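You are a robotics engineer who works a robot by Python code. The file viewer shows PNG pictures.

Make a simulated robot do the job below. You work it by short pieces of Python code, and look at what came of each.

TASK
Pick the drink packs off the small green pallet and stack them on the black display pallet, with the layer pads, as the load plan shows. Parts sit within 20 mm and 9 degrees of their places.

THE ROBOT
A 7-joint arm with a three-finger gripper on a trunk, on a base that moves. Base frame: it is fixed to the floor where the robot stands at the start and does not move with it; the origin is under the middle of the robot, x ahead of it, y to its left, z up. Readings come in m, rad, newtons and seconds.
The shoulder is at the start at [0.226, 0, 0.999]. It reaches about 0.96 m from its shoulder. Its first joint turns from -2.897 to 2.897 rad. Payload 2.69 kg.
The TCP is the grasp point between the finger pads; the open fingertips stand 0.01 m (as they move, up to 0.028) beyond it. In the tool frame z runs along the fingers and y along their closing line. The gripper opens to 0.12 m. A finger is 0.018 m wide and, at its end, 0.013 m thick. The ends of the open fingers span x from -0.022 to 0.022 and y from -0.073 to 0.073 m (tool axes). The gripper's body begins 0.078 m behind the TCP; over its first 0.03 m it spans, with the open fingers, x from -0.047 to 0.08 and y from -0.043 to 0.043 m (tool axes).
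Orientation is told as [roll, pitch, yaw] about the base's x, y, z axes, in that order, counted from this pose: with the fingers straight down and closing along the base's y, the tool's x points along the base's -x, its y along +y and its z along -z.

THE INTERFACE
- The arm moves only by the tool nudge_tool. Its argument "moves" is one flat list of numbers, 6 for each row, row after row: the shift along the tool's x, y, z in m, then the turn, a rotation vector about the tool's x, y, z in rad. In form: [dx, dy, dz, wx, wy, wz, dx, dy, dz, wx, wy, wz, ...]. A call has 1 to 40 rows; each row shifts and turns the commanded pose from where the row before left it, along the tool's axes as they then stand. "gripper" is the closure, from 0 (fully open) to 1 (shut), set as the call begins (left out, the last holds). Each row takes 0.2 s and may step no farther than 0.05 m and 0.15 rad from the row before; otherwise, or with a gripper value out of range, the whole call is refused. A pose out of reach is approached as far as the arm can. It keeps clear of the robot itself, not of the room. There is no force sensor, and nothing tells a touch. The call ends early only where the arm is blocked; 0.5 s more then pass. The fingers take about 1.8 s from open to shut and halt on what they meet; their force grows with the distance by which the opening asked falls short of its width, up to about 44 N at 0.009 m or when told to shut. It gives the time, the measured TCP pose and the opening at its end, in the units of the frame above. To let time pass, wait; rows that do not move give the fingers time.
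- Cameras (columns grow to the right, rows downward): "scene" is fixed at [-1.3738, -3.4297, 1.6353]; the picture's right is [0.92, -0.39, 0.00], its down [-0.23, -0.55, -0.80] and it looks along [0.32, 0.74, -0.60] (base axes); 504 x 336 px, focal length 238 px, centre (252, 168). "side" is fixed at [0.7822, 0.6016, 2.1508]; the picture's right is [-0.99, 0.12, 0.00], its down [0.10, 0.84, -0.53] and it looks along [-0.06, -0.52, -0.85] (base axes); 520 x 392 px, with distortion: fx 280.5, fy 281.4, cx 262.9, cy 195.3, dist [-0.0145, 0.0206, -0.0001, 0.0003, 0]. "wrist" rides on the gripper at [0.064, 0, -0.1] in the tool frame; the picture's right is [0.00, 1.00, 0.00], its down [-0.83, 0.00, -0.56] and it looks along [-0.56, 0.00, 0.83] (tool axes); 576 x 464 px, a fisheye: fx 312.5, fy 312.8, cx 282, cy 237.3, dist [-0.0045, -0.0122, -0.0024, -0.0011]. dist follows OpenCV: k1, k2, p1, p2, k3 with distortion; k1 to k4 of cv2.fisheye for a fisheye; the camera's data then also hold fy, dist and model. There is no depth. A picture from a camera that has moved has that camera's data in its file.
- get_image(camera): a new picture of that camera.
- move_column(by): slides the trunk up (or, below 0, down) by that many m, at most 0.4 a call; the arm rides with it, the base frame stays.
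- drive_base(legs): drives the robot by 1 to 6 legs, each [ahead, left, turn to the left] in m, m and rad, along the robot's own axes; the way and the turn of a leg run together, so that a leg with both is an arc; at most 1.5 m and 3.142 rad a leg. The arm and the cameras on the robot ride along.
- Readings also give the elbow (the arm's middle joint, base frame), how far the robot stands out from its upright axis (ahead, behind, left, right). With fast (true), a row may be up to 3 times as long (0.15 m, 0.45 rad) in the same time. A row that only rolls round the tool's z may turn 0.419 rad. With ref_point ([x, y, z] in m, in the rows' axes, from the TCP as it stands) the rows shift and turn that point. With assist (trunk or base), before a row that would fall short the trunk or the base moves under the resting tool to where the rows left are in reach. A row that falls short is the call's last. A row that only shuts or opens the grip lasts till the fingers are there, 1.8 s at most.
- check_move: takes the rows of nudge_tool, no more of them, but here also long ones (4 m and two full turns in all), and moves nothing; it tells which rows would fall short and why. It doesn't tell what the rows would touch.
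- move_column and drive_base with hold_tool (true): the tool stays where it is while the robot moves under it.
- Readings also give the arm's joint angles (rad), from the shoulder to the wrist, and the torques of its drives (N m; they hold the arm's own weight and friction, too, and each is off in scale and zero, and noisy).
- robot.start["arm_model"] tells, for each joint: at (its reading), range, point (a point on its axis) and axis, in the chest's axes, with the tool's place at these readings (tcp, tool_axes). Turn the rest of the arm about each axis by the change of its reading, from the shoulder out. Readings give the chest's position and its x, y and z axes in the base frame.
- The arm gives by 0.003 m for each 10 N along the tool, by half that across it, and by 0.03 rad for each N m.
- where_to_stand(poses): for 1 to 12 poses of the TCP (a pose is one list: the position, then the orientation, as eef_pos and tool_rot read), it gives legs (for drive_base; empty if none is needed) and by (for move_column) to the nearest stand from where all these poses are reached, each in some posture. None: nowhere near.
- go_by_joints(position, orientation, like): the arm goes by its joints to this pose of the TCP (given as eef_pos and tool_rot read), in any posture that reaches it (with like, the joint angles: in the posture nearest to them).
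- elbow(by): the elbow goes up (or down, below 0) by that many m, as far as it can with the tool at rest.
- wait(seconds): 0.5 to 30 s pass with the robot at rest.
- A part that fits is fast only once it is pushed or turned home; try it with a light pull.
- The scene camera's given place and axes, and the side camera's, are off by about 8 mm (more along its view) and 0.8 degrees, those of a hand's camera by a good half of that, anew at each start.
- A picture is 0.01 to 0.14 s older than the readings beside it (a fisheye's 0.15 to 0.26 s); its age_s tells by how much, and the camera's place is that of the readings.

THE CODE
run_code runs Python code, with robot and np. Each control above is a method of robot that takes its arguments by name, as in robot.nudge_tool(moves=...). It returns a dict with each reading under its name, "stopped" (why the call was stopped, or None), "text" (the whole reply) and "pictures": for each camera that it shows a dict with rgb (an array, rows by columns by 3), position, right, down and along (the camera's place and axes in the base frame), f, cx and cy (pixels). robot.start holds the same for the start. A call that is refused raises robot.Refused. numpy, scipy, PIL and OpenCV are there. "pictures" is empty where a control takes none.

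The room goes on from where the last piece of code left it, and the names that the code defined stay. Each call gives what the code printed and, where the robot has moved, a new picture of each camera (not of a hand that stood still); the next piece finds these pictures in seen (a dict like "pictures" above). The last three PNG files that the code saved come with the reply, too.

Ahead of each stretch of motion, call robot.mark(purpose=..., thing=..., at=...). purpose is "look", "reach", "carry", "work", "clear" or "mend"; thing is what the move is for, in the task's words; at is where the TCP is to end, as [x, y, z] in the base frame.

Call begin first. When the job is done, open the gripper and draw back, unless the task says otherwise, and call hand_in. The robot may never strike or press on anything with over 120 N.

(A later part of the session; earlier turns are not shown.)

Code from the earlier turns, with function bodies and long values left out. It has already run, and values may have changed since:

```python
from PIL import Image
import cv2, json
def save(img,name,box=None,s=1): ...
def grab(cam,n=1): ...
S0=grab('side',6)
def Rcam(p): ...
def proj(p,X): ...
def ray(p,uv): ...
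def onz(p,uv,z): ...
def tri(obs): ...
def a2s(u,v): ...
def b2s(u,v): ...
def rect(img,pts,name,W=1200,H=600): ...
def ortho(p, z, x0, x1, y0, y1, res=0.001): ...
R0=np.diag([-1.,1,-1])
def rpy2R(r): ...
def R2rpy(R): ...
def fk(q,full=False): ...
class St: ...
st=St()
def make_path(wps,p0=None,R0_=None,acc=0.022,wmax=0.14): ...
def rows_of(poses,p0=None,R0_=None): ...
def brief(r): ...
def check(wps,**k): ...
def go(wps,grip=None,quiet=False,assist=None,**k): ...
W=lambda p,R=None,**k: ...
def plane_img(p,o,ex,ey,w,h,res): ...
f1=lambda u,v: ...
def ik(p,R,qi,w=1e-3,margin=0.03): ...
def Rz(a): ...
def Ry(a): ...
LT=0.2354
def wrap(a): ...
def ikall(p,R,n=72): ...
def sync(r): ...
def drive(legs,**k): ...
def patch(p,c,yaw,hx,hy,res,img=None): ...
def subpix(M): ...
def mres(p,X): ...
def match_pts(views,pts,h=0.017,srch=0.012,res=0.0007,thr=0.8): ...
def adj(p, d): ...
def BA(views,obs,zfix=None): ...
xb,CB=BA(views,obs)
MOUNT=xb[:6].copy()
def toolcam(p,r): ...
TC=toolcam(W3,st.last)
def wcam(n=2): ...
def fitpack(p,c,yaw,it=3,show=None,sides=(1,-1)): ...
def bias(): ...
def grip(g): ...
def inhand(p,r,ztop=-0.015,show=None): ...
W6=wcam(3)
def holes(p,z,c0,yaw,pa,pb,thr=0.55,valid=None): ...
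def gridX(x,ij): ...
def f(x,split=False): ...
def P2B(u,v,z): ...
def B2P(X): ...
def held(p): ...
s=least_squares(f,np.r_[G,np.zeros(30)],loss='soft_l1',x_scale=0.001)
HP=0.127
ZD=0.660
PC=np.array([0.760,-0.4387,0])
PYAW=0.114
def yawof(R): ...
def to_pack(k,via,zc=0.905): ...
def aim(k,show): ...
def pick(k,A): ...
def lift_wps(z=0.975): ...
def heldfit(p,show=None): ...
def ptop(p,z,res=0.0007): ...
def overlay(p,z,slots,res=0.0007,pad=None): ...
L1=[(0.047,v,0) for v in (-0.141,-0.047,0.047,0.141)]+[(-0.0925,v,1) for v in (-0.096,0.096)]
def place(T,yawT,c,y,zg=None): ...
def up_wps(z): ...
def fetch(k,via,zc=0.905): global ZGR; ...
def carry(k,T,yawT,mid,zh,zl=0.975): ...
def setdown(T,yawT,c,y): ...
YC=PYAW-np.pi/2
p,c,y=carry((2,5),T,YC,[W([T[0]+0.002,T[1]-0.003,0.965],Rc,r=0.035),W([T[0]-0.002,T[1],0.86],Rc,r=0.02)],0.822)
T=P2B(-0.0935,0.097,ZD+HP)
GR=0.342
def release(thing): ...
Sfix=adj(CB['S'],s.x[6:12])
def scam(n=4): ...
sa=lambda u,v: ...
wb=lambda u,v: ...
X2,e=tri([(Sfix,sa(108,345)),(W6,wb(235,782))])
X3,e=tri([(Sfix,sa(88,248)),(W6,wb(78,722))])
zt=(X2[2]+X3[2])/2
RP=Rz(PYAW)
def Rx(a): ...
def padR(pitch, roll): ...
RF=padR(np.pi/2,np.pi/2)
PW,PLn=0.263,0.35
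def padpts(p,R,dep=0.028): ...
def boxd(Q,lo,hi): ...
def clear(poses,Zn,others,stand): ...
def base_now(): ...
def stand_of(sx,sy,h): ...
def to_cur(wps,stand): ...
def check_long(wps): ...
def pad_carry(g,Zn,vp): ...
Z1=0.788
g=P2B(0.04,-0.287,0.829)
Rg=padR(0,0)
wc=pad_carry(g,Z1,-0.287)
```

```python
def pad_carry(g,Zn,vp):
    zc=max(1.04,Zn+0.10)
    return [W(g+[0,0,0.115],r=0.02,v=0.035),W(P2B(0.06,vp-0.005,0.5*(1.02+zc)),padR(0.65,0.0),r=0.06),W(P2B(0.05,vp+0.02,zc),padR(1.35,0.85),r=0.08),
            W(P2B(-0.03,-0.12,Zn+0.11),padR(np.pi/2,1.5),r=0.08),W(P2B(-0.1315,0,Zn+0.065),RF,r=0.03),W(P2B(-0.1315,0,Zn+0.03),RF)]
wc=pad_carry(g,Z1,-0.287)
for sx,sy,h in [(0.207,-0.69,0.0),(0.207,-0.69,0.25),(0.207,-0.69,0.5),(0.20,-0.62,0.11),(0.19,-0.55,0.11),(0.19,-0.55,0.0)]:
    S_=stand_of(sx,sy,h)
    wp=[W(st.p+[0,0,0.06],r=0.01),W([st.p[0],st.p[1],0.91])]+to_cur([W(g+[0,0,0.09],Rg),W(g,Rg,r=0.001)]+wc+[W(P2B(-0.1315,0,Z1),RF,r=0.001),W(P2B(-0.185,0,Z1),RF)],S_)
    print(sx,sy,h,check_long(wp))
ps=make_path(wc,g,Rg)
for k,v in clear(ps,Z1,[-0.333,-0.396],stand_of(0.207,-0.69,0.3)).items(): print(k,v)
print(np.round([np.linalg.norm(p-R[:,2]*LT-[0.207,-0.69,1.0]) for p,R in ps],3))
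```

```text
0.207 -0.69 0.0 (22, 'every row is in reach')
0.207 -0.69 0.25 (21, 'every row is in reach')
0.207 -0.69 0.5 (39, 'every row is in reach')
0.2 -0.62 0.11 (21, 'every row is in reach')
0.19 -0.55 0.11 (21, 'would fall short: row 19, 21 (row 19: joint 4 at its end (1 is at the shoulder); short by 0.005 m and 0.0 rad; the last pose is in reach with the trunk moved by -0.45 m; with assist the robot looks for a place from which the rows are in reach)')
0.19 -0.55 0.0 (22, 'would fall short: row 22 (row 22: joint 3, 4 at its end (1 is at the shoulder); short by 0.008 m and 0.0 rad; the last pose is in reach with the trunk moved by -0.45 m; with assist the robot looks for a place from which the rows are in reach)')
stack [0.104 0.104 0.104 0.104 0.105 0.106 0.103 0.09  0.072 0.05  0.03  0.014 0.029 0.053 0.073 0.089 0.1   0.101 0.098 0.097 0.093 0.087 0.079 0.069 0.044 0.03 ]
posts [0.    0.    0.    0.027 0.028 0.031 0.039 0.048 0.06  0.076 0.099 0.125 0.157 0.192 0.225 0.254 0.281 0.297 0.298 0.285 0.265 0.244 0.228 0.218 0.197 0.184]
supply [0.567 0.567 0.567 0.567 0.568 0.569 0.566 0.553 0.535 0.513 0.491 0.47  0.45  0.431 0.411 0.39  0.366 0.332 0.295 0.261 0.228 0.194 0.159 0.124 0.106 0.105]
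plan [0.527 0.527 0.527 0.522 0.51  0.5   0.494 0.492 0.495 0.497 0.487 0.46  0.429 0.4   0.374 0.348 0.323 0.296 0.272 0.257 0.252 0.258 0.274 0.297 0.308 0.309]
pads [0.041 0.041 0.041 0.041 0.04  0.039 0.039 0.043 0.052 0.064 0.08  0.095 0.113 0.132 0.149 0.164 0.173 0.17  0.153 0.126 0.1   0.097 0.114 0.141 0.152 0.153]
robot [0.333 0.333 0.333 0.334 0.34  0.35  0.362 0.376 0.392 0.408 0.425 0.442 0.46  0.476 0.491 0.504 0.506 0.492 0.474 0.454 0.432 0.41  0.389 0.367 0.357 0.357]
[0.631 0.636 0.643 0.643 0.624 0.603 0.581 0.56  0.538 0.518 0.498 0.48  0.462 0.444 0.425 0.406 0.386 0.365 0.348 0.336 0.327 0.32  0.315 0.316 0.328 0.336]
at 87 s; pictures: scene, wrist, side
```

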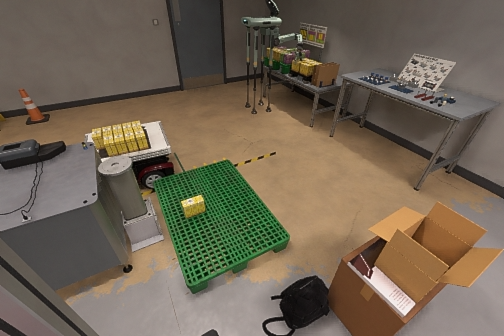

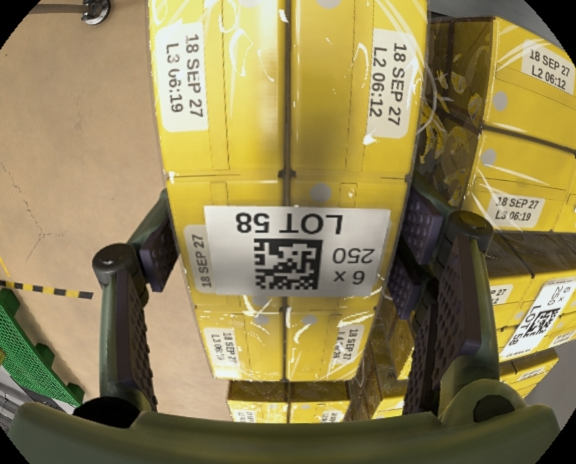

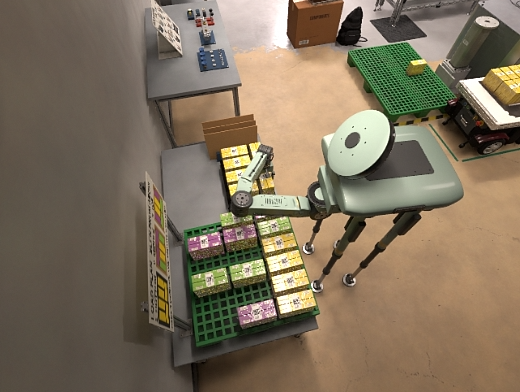

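```python
def drive_to(S_,**k):
    b=base_now(); d=Rz(b[2])[:2,:2].T@(S_[:2]-b[:2]); a=S_[2]-b[2]
    if abs(a)>1e-3:
        M=np.array([[np.sin(a),np.cos(a)-1],[1-np.cos(a),np.sin(a)]])/a; d=np.linalg.solve(M,d)
    else: a=0.0
    return drive([[float(d[0]),float(d[1]),float(a)]],**k)
wp=[W(st.p+[0,0,0.045],v=0.025,r=0.01),W([st.p[0],st.p[1],0.88],r=0.04),W([0.78,-0.555,0.92],Rg)]
t=check(wp)['text']; assert 'every' in t,t
robot.mark(purpose='reach',thing='layer pad',at=list(map(float,g)))
go(wp)
WL1=wcam(); SL1=scam()
SP=stand_of(0.20,-0.66,0.0)
r=drive_to(SP,hold_tool=True); print(r['text'])
Image.fromarray(np.hstack([overlay(WL1,Z1,L1),overlay(SL1,Z1,L1)])).save('a.png')
```

```text
t 90.2 tcp [ 0.7783 -0.5555  0.9205] err mm [-1.7 -0.5  0.5] rot [0.004, -0.006, 0.111] roterr [ 0.005 -0.006 -0.003] gap 0.0783 stop None
   q [0.48, 1.89, 1.639, 1.063, -1.878, -1.67, -1.658] elbow [0.7362, -0.196, 1.1086] chest [0.3468, -0.0101, 0.9997] tau [1.16, 32.79, -7.05, -2.51, 0.13, 0.17, -0.04]
t 104.4 tcp [ 0.7781 -0.5466  0.9193] err mm [-1.9  8.4 -0.7] rot [0.002, -0.008, 0.114] roterr [ 0.003 -0.008  0.   ] gap 0.0783 stop None
   q [-0.88, 1.836, 1.482, 1.349, -1.808, -1.707, -0.609] elbow [0.4454, -0.4122, 1.0937] chest [0.1005, -0.655, 0.9983] tau [1.72, 28.69, -8.55, -2.23, 0.1, 0.03, 0.01]
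   base [-0.0243, -0.6548, -0.001] [1.0, 0.0028, 0.0]
t: 104.4
eef_pos: [0.7781, -0.5466, 0.9193]
tool_rot: [0.002, -0.008, 0.114]
finger_gap: 0.0783
joint angles: [-0.88, 1.836, 1.482, 1.349, -1.808, -1.707, -0.609]
joint torques: [1.72, 28.69, -8.55, -2.23, 0.1, 0.03, 0.01]
elbow: [0.4454, -0.4122, 1.0937]
trunk travel left (down, up): [-0.575, 0.038]
robot x, y, heading: [-0.0243, -0.6548, -0.001]
stands out: [0.852, 0.306, 0.314, 0.306]
chest position: [0.1005, -0.655, 0.9983]
chest axes: [[1.0, 0.0028, 0.0], [-0.0028, 1.0, 0.0], [0.0, 0.0, 1.0]]
at 104 s; pictures: scene, wrist, side, a.png
```

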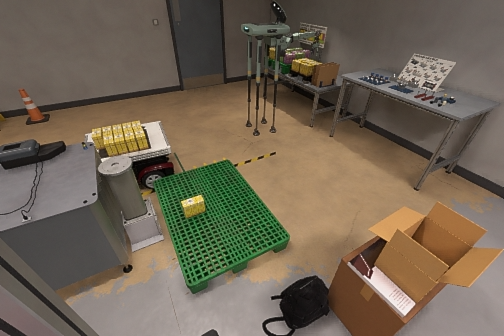

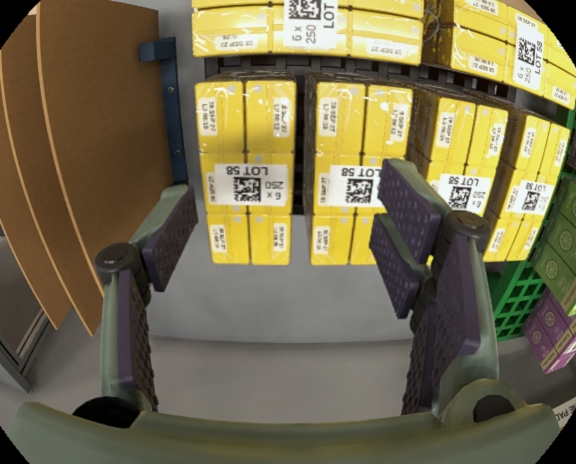

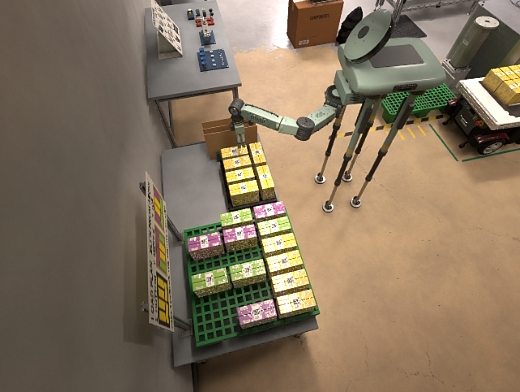

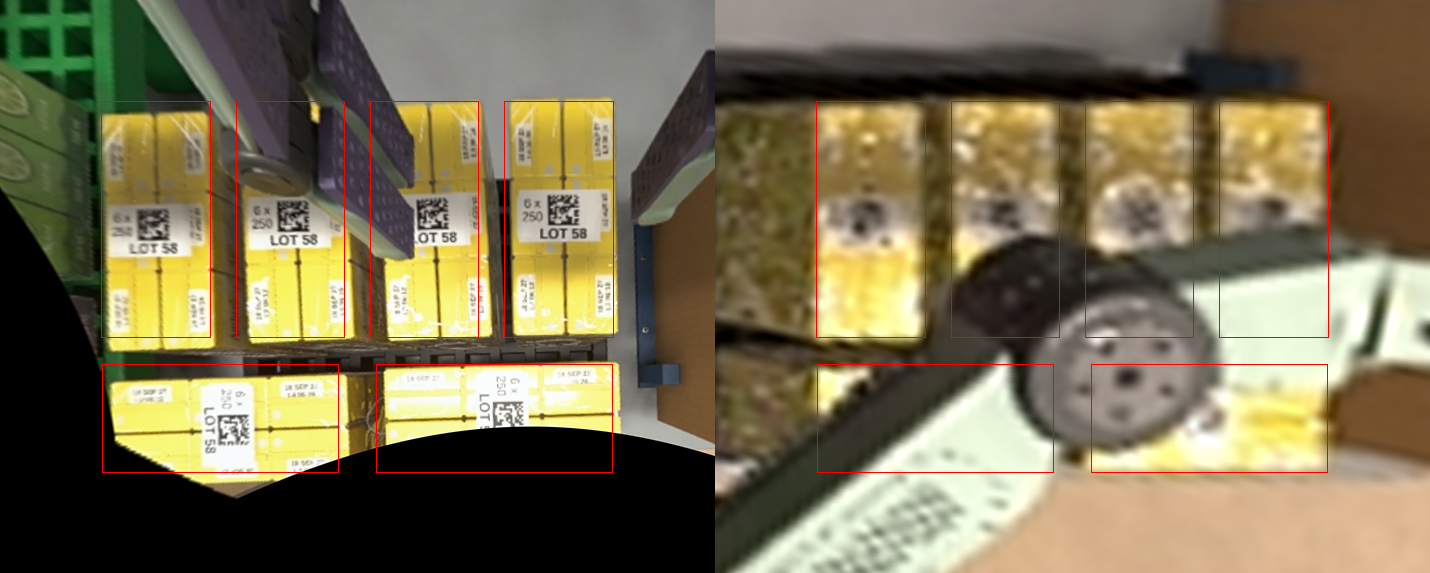

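```python
sync(st.last)
WL2=wcam(3); SL2=scam()
print({k:v for k,v in WL1.items() if k!='rgb'}); print({k:v for k,v in WL2.items() if k!='rgb'})
Image.fromarray(np.hstack([overlay(WL2,Z1,L1),overlay(SL2,Z1,L1)])).save('a.png')
for u,v,cr in L1[:4]:
  for cam in (WL1,WL2):
    cc,yy,ss=fitpack(cam,P2B(u,v,Z1),PYAW); print(B2P(cc),round(yy-PYAW,3),ss)
save(WL2['rgb'],'b.png',(0,0,300,400),3)
```

```text
{'position': array([ 0.7159, -0.5635,  1.0154]), 'right': array([-0.1192,  0.9928, -0.0015]), 'down': array([0.824 , 0.0998, 0.5579]), 'along': array([ 0.5539,  0.0653, -0.8299]), 'f': 312.5, 'cx': 282.0, 'cy': 237.3, 'fy': 312.8, 'dist': array([-0.0045, -0.0122, -0.0024, -0.0011]), 'model': 'fisheye', 'age_s': 0.22, 'sd': np.float64(6.000188328144955)}
{'position': array([ 0.7163, -0.555 ,  1.0163]), 'right': array([-0.1204,  0.9927, -0.0065]), 'down': array([0.8221, 0.1034, 0.5598]), 'along': array([ 0.5564,  0.0621, -0.8285]), 'f': 312.5, 'cx': 282.0, 'cy': 237.3, 'fy': 312.8, 'dist': array([-0.0045, -0.0122, -0.0024, -0.0011]), 'model': 'fisheye', 'age_s': 0.206, 'sd': np.float64(3.296175883156242)}
[ 0.0486 -0.1445  0.788 ] 0.018 0.282
[ 0.0462 -0.1399  0.788 ] -0.01 0.289
[ 0.0454 -0.0539  0.788 ] 0.048 0.269
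[ 0.0458 -0.0494  0.788 ] 0.018 0.297
[0.0438 0.0426 0.788 ] 0.044 0.201
[0.0482 0.047  0.788 ] 0.012 0.253
[0.0382 0.1393 0.788 ] 0.028 0.147
[0.0442 0.1439 0.788 ] -0.006 0.157
at 104 s; pictures: a.png, b.png
```

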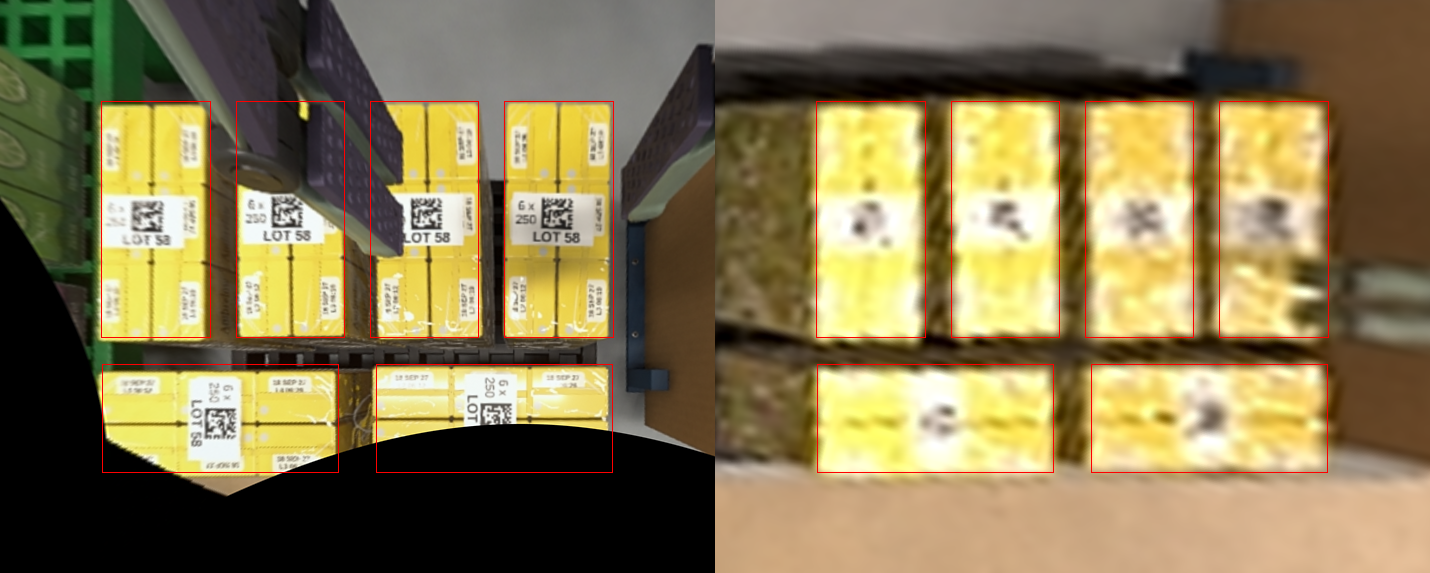

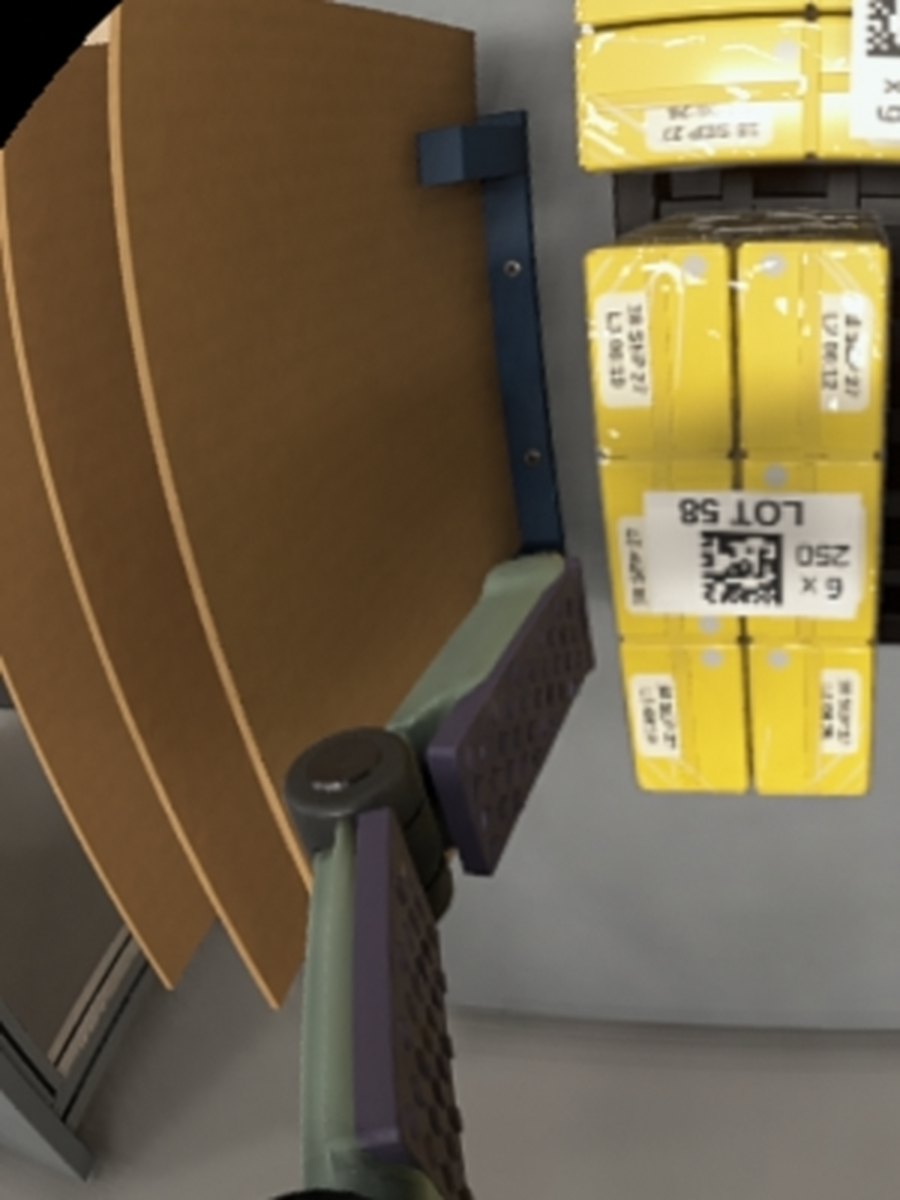

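```python
def wcam(n=2):
    robot.get_image(camera='wrist'); return adj(grab('wrist',n),MOUNT)
w3=lambda u,v:(u/3-.5,v/3-.5)
for n,o in [('1 near',[(WL2,w3(115,12)),(Sfix,sa(868,283))]),('2 far',[(WL2,w3(277,1008)),(Sfix,sa(108,345)),(W6,wb(235,782))]),('3 far',[(WL2,w3(170,988)),(Sfix,sa(88,248)),(W6,wb(78,722))]),('1 near bottom',[(WL2,w3(473,33)),(Sfix,sa(880,645))])]:
    X,e=tri(o); print(n,B2P(X),e)
wp=[W(P2B(0.04,-0.287,0.91),Rg,r=0.03),W(P2B(0.04,-0.287,0.875),Rg)]
t=check(wp)['text']; assert 'every' in t,t
r=go(wp,grip=0.72)
WP1=wcam(3); save(WP1['rgb'],'a.png',None,2)
im,n0,m0=ptop(WP1,0.826)
im,_=patch(WP1,P2B(0.04,-0.33,0.826),PYAW,0.2,0.12,0.0004); Image.fromarray(im).save('b.png')
```

```text
1 near [-0.1387 -0.312   0.8001] [array([-0.6, -0.6]), array([-0.1,  0.1])]
2 far [ 0.2143 -0.3351  0.8266] [array([ 0.6, -0.2]), array([ 0. , -0.5]), array([ 2.1, -0.5])]
3 far [ 0.2157 -0.3979  0.8263] [array([0.1, 0. ]), array([ 0.1, -0.3]), array([ 1.4, -0.1])]
1 near bottom [-0.1355 -0.2887  0.5682] [array([ 0.2, -0.1]), array([-0., -0.])]
t 106.8 tcp [ 0.8338 -0.7209  0.8739] err mm [ 1.4 -1.6 -1.1] rot [0.0, -0.003, 0.111] roterr [ 0.    -0.003 -0.003] gap 0.0338 stop None
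   q [-0.471, 1.785, 1.58, 1.136, -1.768, -1.651, -0.782] elbow [0.5318, -0.5251, 1.0723] chest [0.1005, -0.6549, 0.9953] tau [2.13, 32.02, -7.84, -2.16, 0.13, 0.1, -0.01]
at 107 s; pictures: scene, wrist, side, a.png, b.png
```

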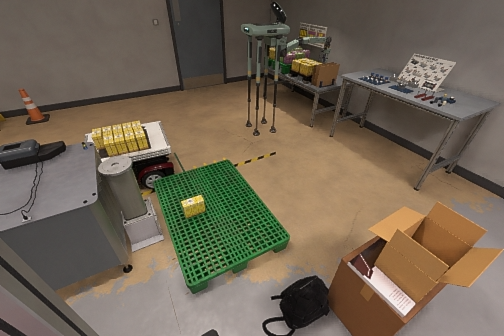

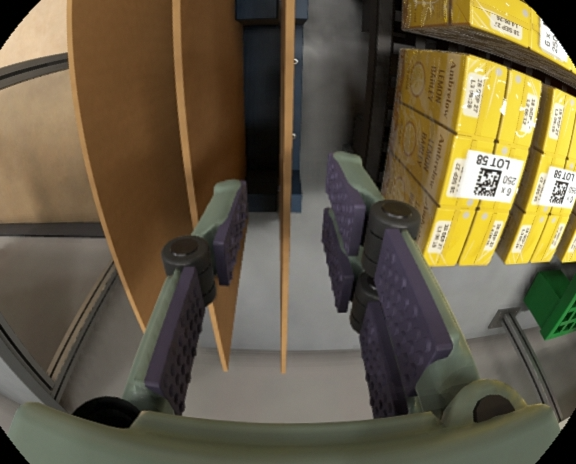

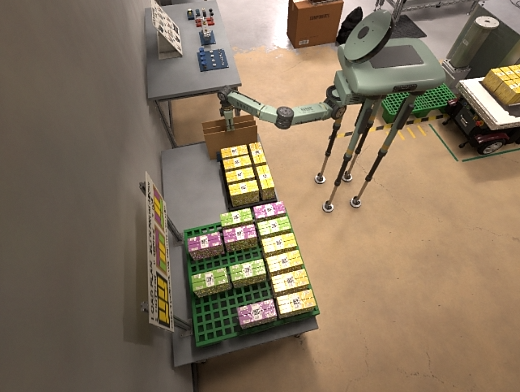

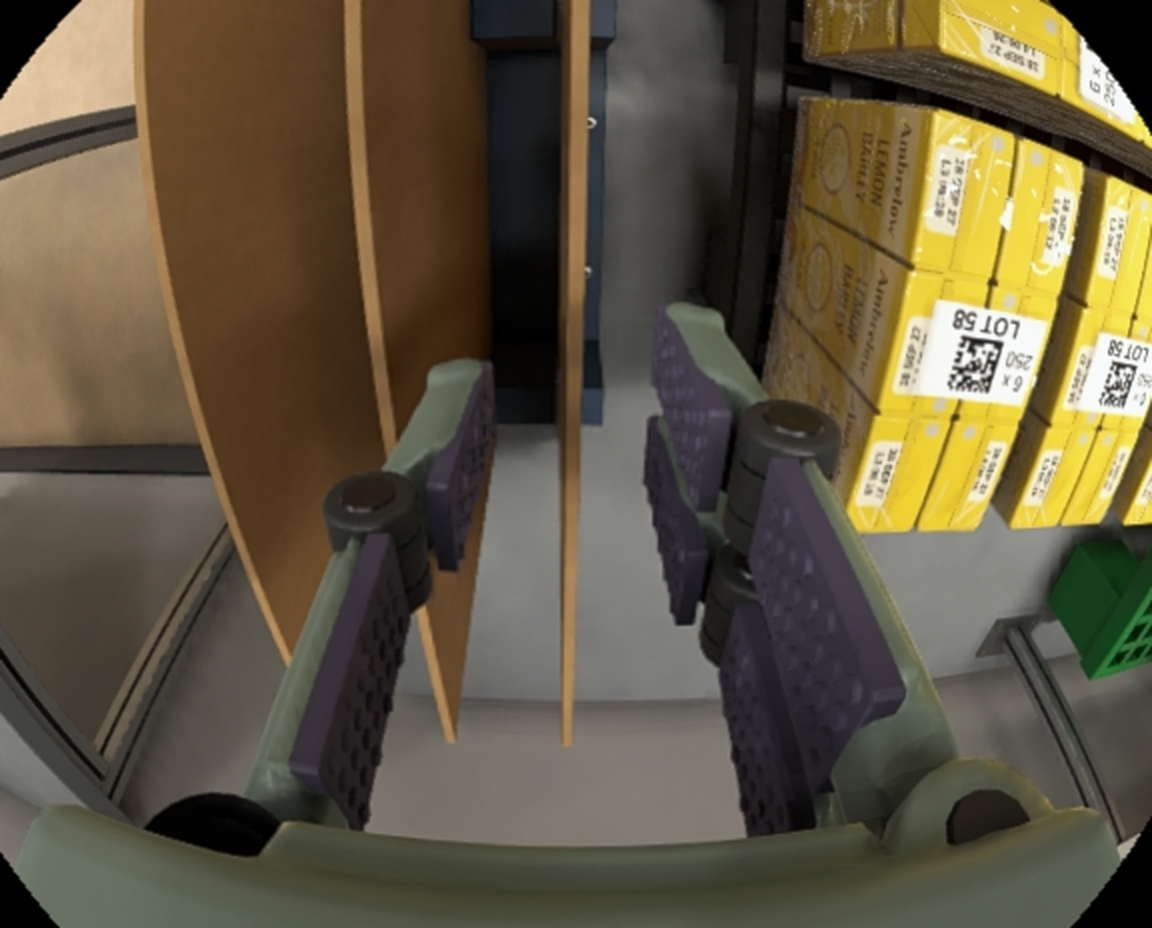

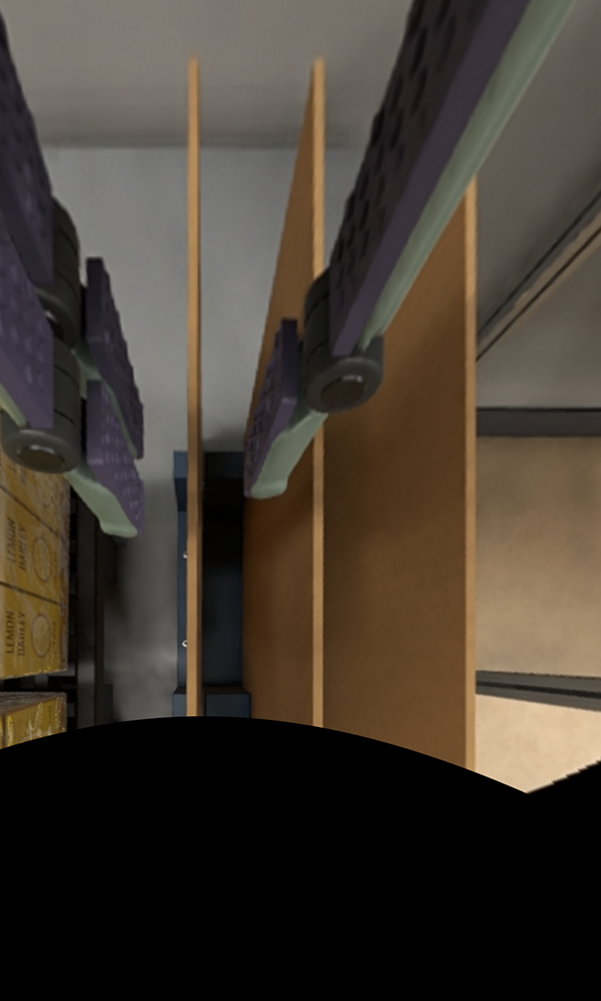

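```python
PW=0.26
h,hy=held(WP1); print(B2P(h),hy-PYAW)
T=P2B(0.0405,-0.2872,0.826); d=T-h; tgt=np.r_[st.p[:2]+d[:2],0.827]; Rg=Rz(PYAW-hy)@st.R; print(d)
r=go([W(np.r_[tgt[:2],0.86],Rg,r=0.004,v=0.015),W(tgt,Rg,v=0.02)])
r=grip(1.0)
WP2=wcam(2); save(WP2['rgb'],'a.png',None,2)
def pad_carry(g,Zn,vp):
    zc=max(1.07,Zn+0.12)
    return [W(g+[0,0,0.118],r=0.02,v=0.035),W(P2B(0.06,vp-0.005,0.5*(1.02+zc)),padR(0.65,0.0),r=0.06),W(P2B(0.05,vp+0.01,zc),padR(1.35,0.75),r=0.08),
            W(P2B(-0.03,-0.13,Zn+0.125),padR(np.pi/2,1.48),r=0.08),W(P2B(-0.13,0,Zn+0.07),RF,r=0.03),W(P2B(-0.13,0,Zn+0.035),RF)]
wc=pad_carry(st.p,Z1,-0.287); print(check_long(wc+[W(P2B(-0.13,0,Z1),RF,r=0.001),W(P2B(-0.185,0,Z1),RF)]))
for k,v in clear(make_path(wc),Z1,[-0.337,-0.398],base_now()).items(): print(k,v)
```

```text
[ 0.041  -0.2885  0.8879] -0.0002679842829739487
[-0.0006  0.0012 -0.0619]
t 107.9 tcp [ 0.832  -0.7199  0.8255] err mm [ 0.2 -1.8 -1.5] rot [0.0, -0.003, 0.111] roterr [ 0.    -0.003 -0.003] gap 0.0338 stop None
   q [-0.487, 1.714, 1.6, 1.18, -1.712, -1.595, -0.803] elbow [0.5329, -0.5158, 1.046] chest [0.1005, -0.6548, 0.9953] tau [2.15, 32.24, -8.36, -1.91, 0.06, 0.15, 0.0]
t 109.1 tcp [ 0.8319 -0.7199  0.827 ] err mm [ 0.1 -1.8  0. ] rot [-0.003, -0.003, 0.11] roterr [-0.003 -0.003 -0.004] gap 0.0039 stop None
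   q [-0.489, 1.716, 1.599, 1.18, -1.714, -1.595, -0.801] elbow [0.5344, -0.5168, 1.0458] chest [0.1005, -0.6548, 0.9953] tau [0.95, 31.79, -8.46, -1.69, 0.15, -0.01, -0.02]
(28, 'every row is in reach')
stack [0.103 0.103 0.103 0.103 0.104 0.106 0.103 0.093 0.077 0.057 0.039 0.033 0.054 0.077 0.097 0.111 0.116 0.113 0.11  0.108 0.103 0.096 0.086 0.074 0.049 0.035]
posts [0.    0.    0.    0.032 0.035 0.041 0.052 0.064 0.079 0.096 0.118 0.144 0.176 0.21  0.242 0.27  0.294 0.31  0.311 0.299 0.277 0.255 0.237 0.224 0.202 0.189]
supply [0.566 0.566 0.566 0.566 0.567 0.569 0.566 0.556 0.54  0.52  0.501 0.481 0.462 0.443 0.423 0.401 0.372 0.335 0.301 0.268 0.234 0.199 0.163 0.126 0.106 0.105]
plan [0.526 0.526 0.526 0.522 0.51  0.5   0.494 0.493 0.496 0.499 0.492 0.467 0.437 0.409 0.383 0.356 0.329 0.301 0.279 0.264 0.259 0.264 0.278 0.299 0.31  0.31 ]
pads [0.046 0.046 0.046 0.046 0.045 0.043 0.043 0.046 0.054 0.067 0.083 0.101 0.122 0.144 0.165 0.183 0.192 0.187 0.17  0.142 0.113 0.106 0.12  0.145 0.157 0.157]
robot [0.373 0.373 0.373 0.374 0.381 0.391 0.403 0.415 0.428 0.441 0.453 0.465 0.477 0.487 0.495 0.498 0.494 0.482 0.47  0.456 0.438 0.414 0.388 0.361 0.348 0.348]
at 109 s; pictures: scene, wrist, side, a.png
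```

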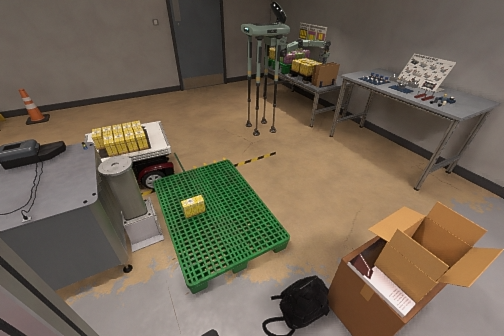

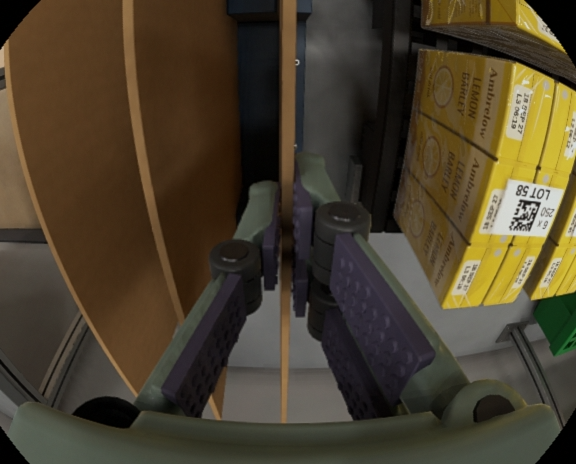

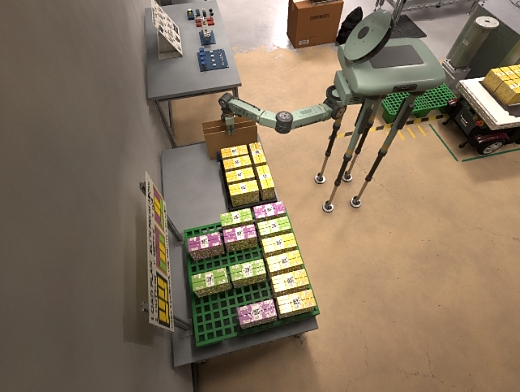

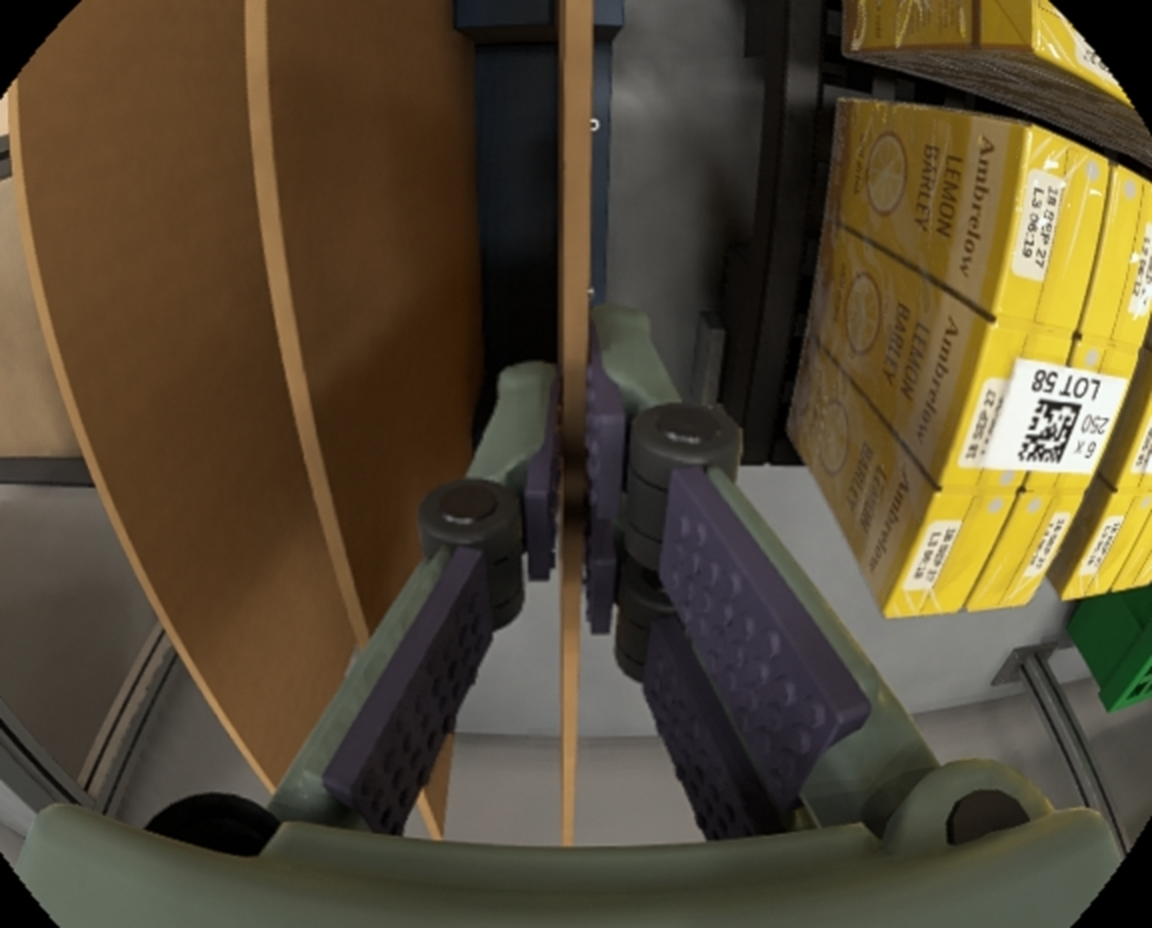

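```python
def pad_carry(g,Zn,vp):
    zc=max(1.07,Zn+0.12)
    return [W(g+[0,0,0.118],r=0.02,v=0.035),W(P2B(0.06,vp-0.01,0.5*(1.02+zc)),padR(0.65,0.0),r=0.06),W(P2B(0.05,vp-0.012,zc),padR(1.35,0.75),r=0.08),
            W(P2B(-0.03,-0.14,Zn+0.125),padR(np.pi/2,1.48),r=0.08),W(P2B(-0.13,0,Zn+0.07),RF,r=0.03),W(P2B(-0.13,0,Zn+0.035),RF)]
wc=pad_carry(st.p,Z1,-0.287); n,t=check_long(wc); assert 'every' in t
print({k:v[3:].min() for k,v in clear(make_path(wc),Z1,[-0.337,-0.398],base_now()).items()})
robot.mark(purpose='carry',thing='layer pad',at=list(map(float,P2B(-0.13,0,Z1+0.002))))
r=go(wc)
WP3=wcam(3); SP3=scam()
save(WP3['rgb'],'a.png',None,2)
Image.fromarray(overlay(SP3,Z1+0.035,[],pad=(0.13,0.175))).save('b.png')
save(grab('scene',4)['rgb'],'c.png',(275,35,355,95),12)
```

```text
{'stack': np.float64(0.035), 'posts': np.float64(0.032), 'supply': np.float64(0.105), 'plan': np.float64(0.264), 'pads': np.float64(0.039), 'robot': np.float64(0.348)}
t 114.8 tcp [ 0.632  -0.4561  0.8222] err mm [ 1.2 -2.6 -0.8] rot [1.567, 0.0, -1.452] roterr [-0.     0.004  0.005] gap 0.0039 stop None
   q [-1.709, 1.751, 2.304, 2.44, 0.883, -1.052, -0.703] elbow [0.1767, -0.2948, 1.0383] chest [0.1005, -0.6548, 0.9958] tau [2.46, 19.38, -7.4, 1.14, 1.82, -1.51, 0.02]
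at 115 s; pictures: scene, wrist, side, a.png, b.png, c.png
```

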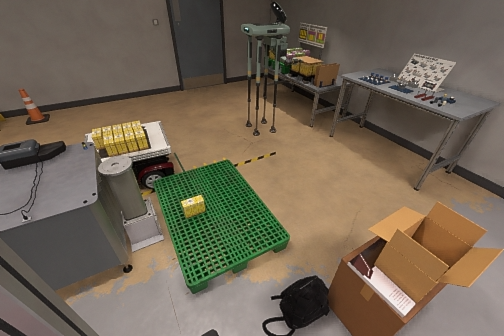

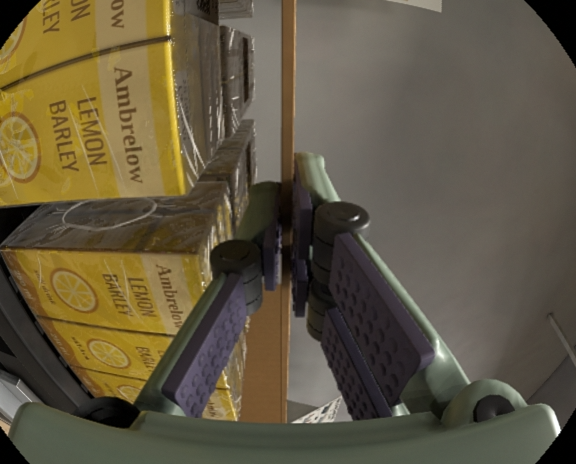

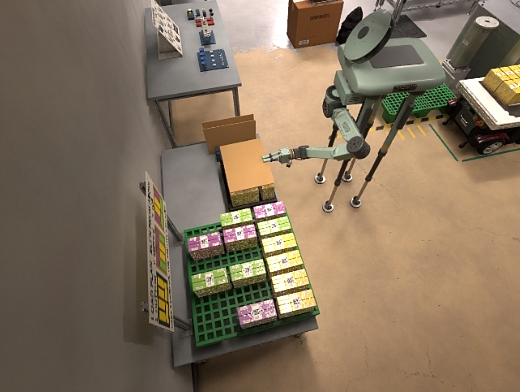

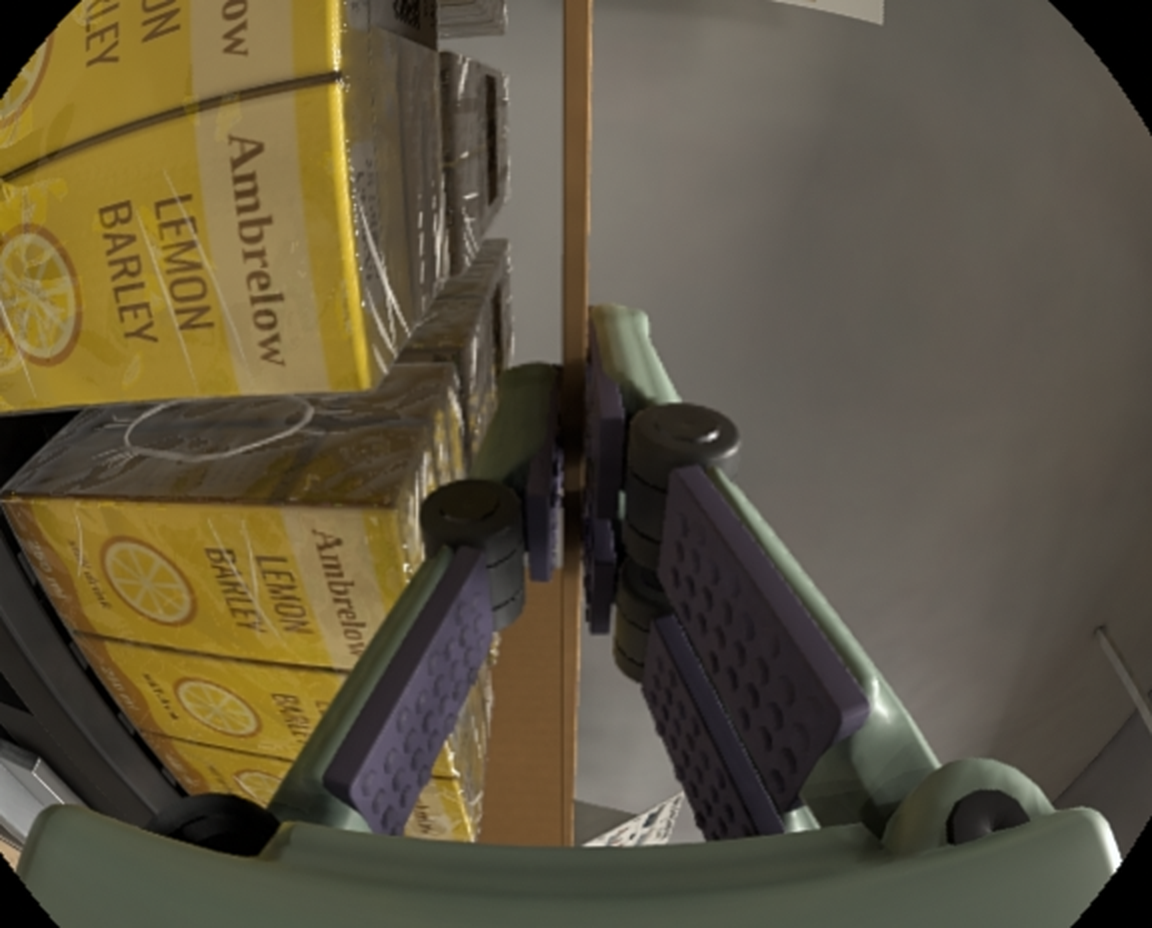

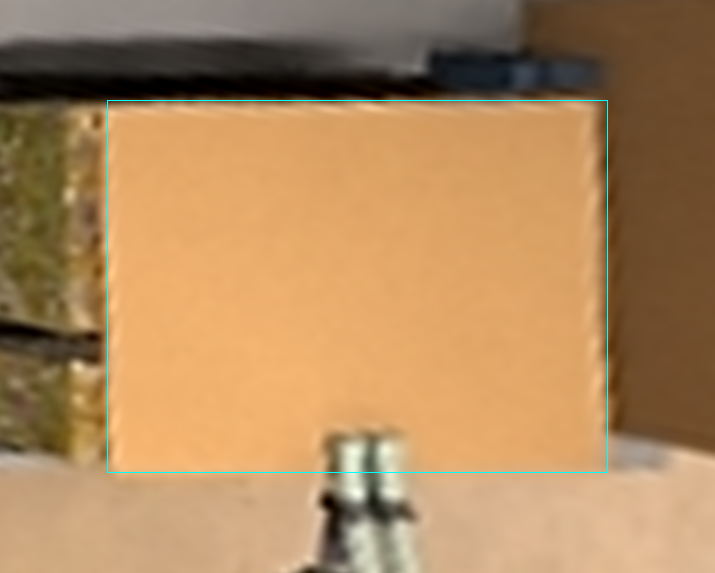

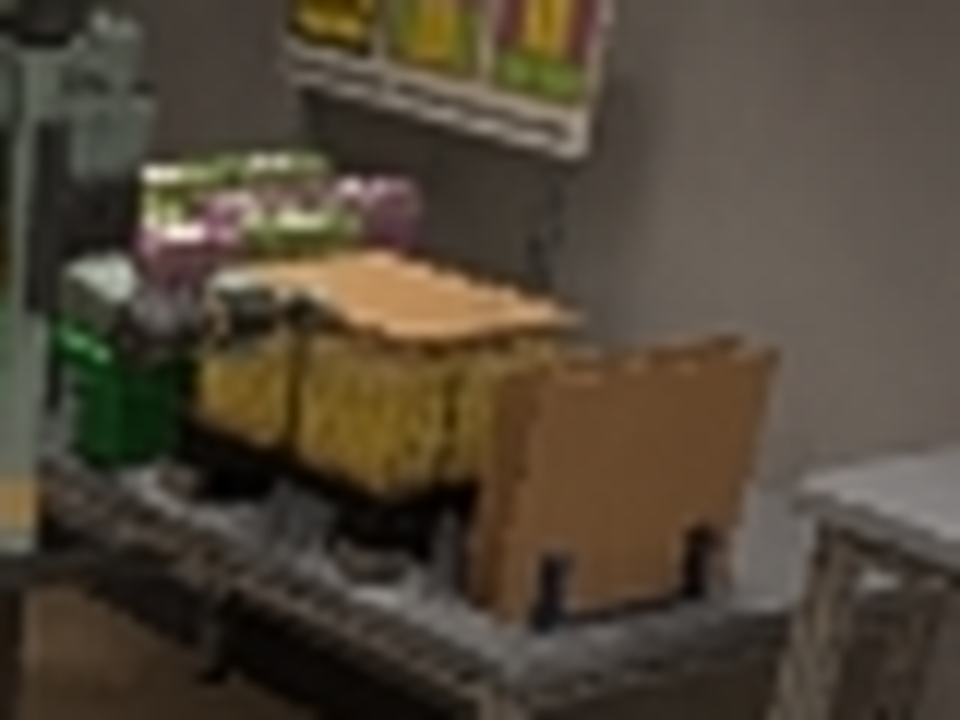

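```python
def front(p,u,Zn,res=0.0003):
    im=plane_img(p,P2B(u,0.07,Zn+0.06),-RP[:,1],np.array([0,0,-1.]),0.14,0.16,res).copy()
    cv2.line(im,(0,int(0.06/res)),(im.shape[1],int(0.06/res)),(255,0,0),1); cv2.line(im,(int(0.07/res),0),(int(0.07/res),im.shape[0]),(255,0,0),1); return im
def onu(p,uv,u):
    d=ray(p,uv)[0]@RP; o=B2P(p['position']); return o+d*(u-o[0])/d[0]
h2=lambda u,v:(u/2-.25,v/2-.25)
for uv in [(368,388),(395,508),(342,75),(0,495)]: print(onu(WP3,h2(*uv),-0.132),B2P(onz(WP3,h2(*uv),Z1)[0]))
print('tcp',B2P(r['eef_pos']),'cam',B2P(WP3['position']))
TCc=adj(TC,MOUNT); Rt=Rcam(WP3).T@Rcam(TCc); e=WP3['position']-Rt@TCc['position']; print('tcp by cam',B2P(e), 'thumb',B2P(e+Rt@[0.003,0,0.02]))
Image.fromarray(front(WP3,-0.132,Z1)).save('a.png')
```

```text
[-0.132   0.0154  0.7844] [-0.1418  0.02    0.788 ]
[-0.132  -0.0103  0.7859] [-0.1381 -0.0058  0.788 ]
[-0.132   0.0685  0.785 ] [-0.1404  0.0677  0.788 ]
[-0.132  -0.0109  0.6639] [-0.2081  0.0461  0.788 ]
tcp [-0.1291 -0.0027  0.8222] cam [-0.2271  0.0603  0.8189]
tcp by cam [-0.1306 -0.0028  0.8202] thumb [-0.1106  0.0003  0.8201]
at 115 s; pictures: a.png
```

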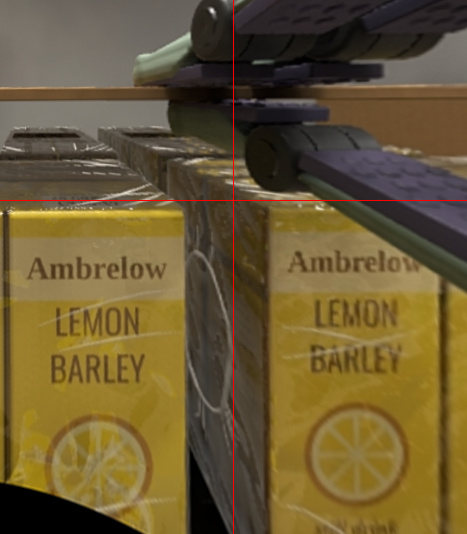

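```python
tgt=st.p+RP@[0.0,0.002,-0.0325]
r=go([W(np.r_[tgt[:2],st.p[2]-0.008],r=0.003,v=0.012),W(tgt,v=0.01)])
WP4=wcam(2); save(WP4['rgb'],'a.png',None,2); Image.fromarray(front(WP4,-0.132,Z1)).save('b.png')
```

```text
t 115.9 tcp [ 0.6312 -0.4545  0.7921] err mm [ 0.6 -3.   1.6] rot [1.577, 0.001, -1.453] roterr [ 0.002 -0.006  0.004] gap 0.0039 stop None
   q [-1.689, 1.691, 2.36, 2.386, 0.955, -1.066, -0.716] elbow [0.1819, -0.2925, 1.0111] chest [0.0999, -0.6547, 0.9926] tau [2.43, 17.33, -4.59, 0.73, 1.01, -0.5, -0.03]
at 116 s; pictures: scene, wrist, side, a.png, b.png
```

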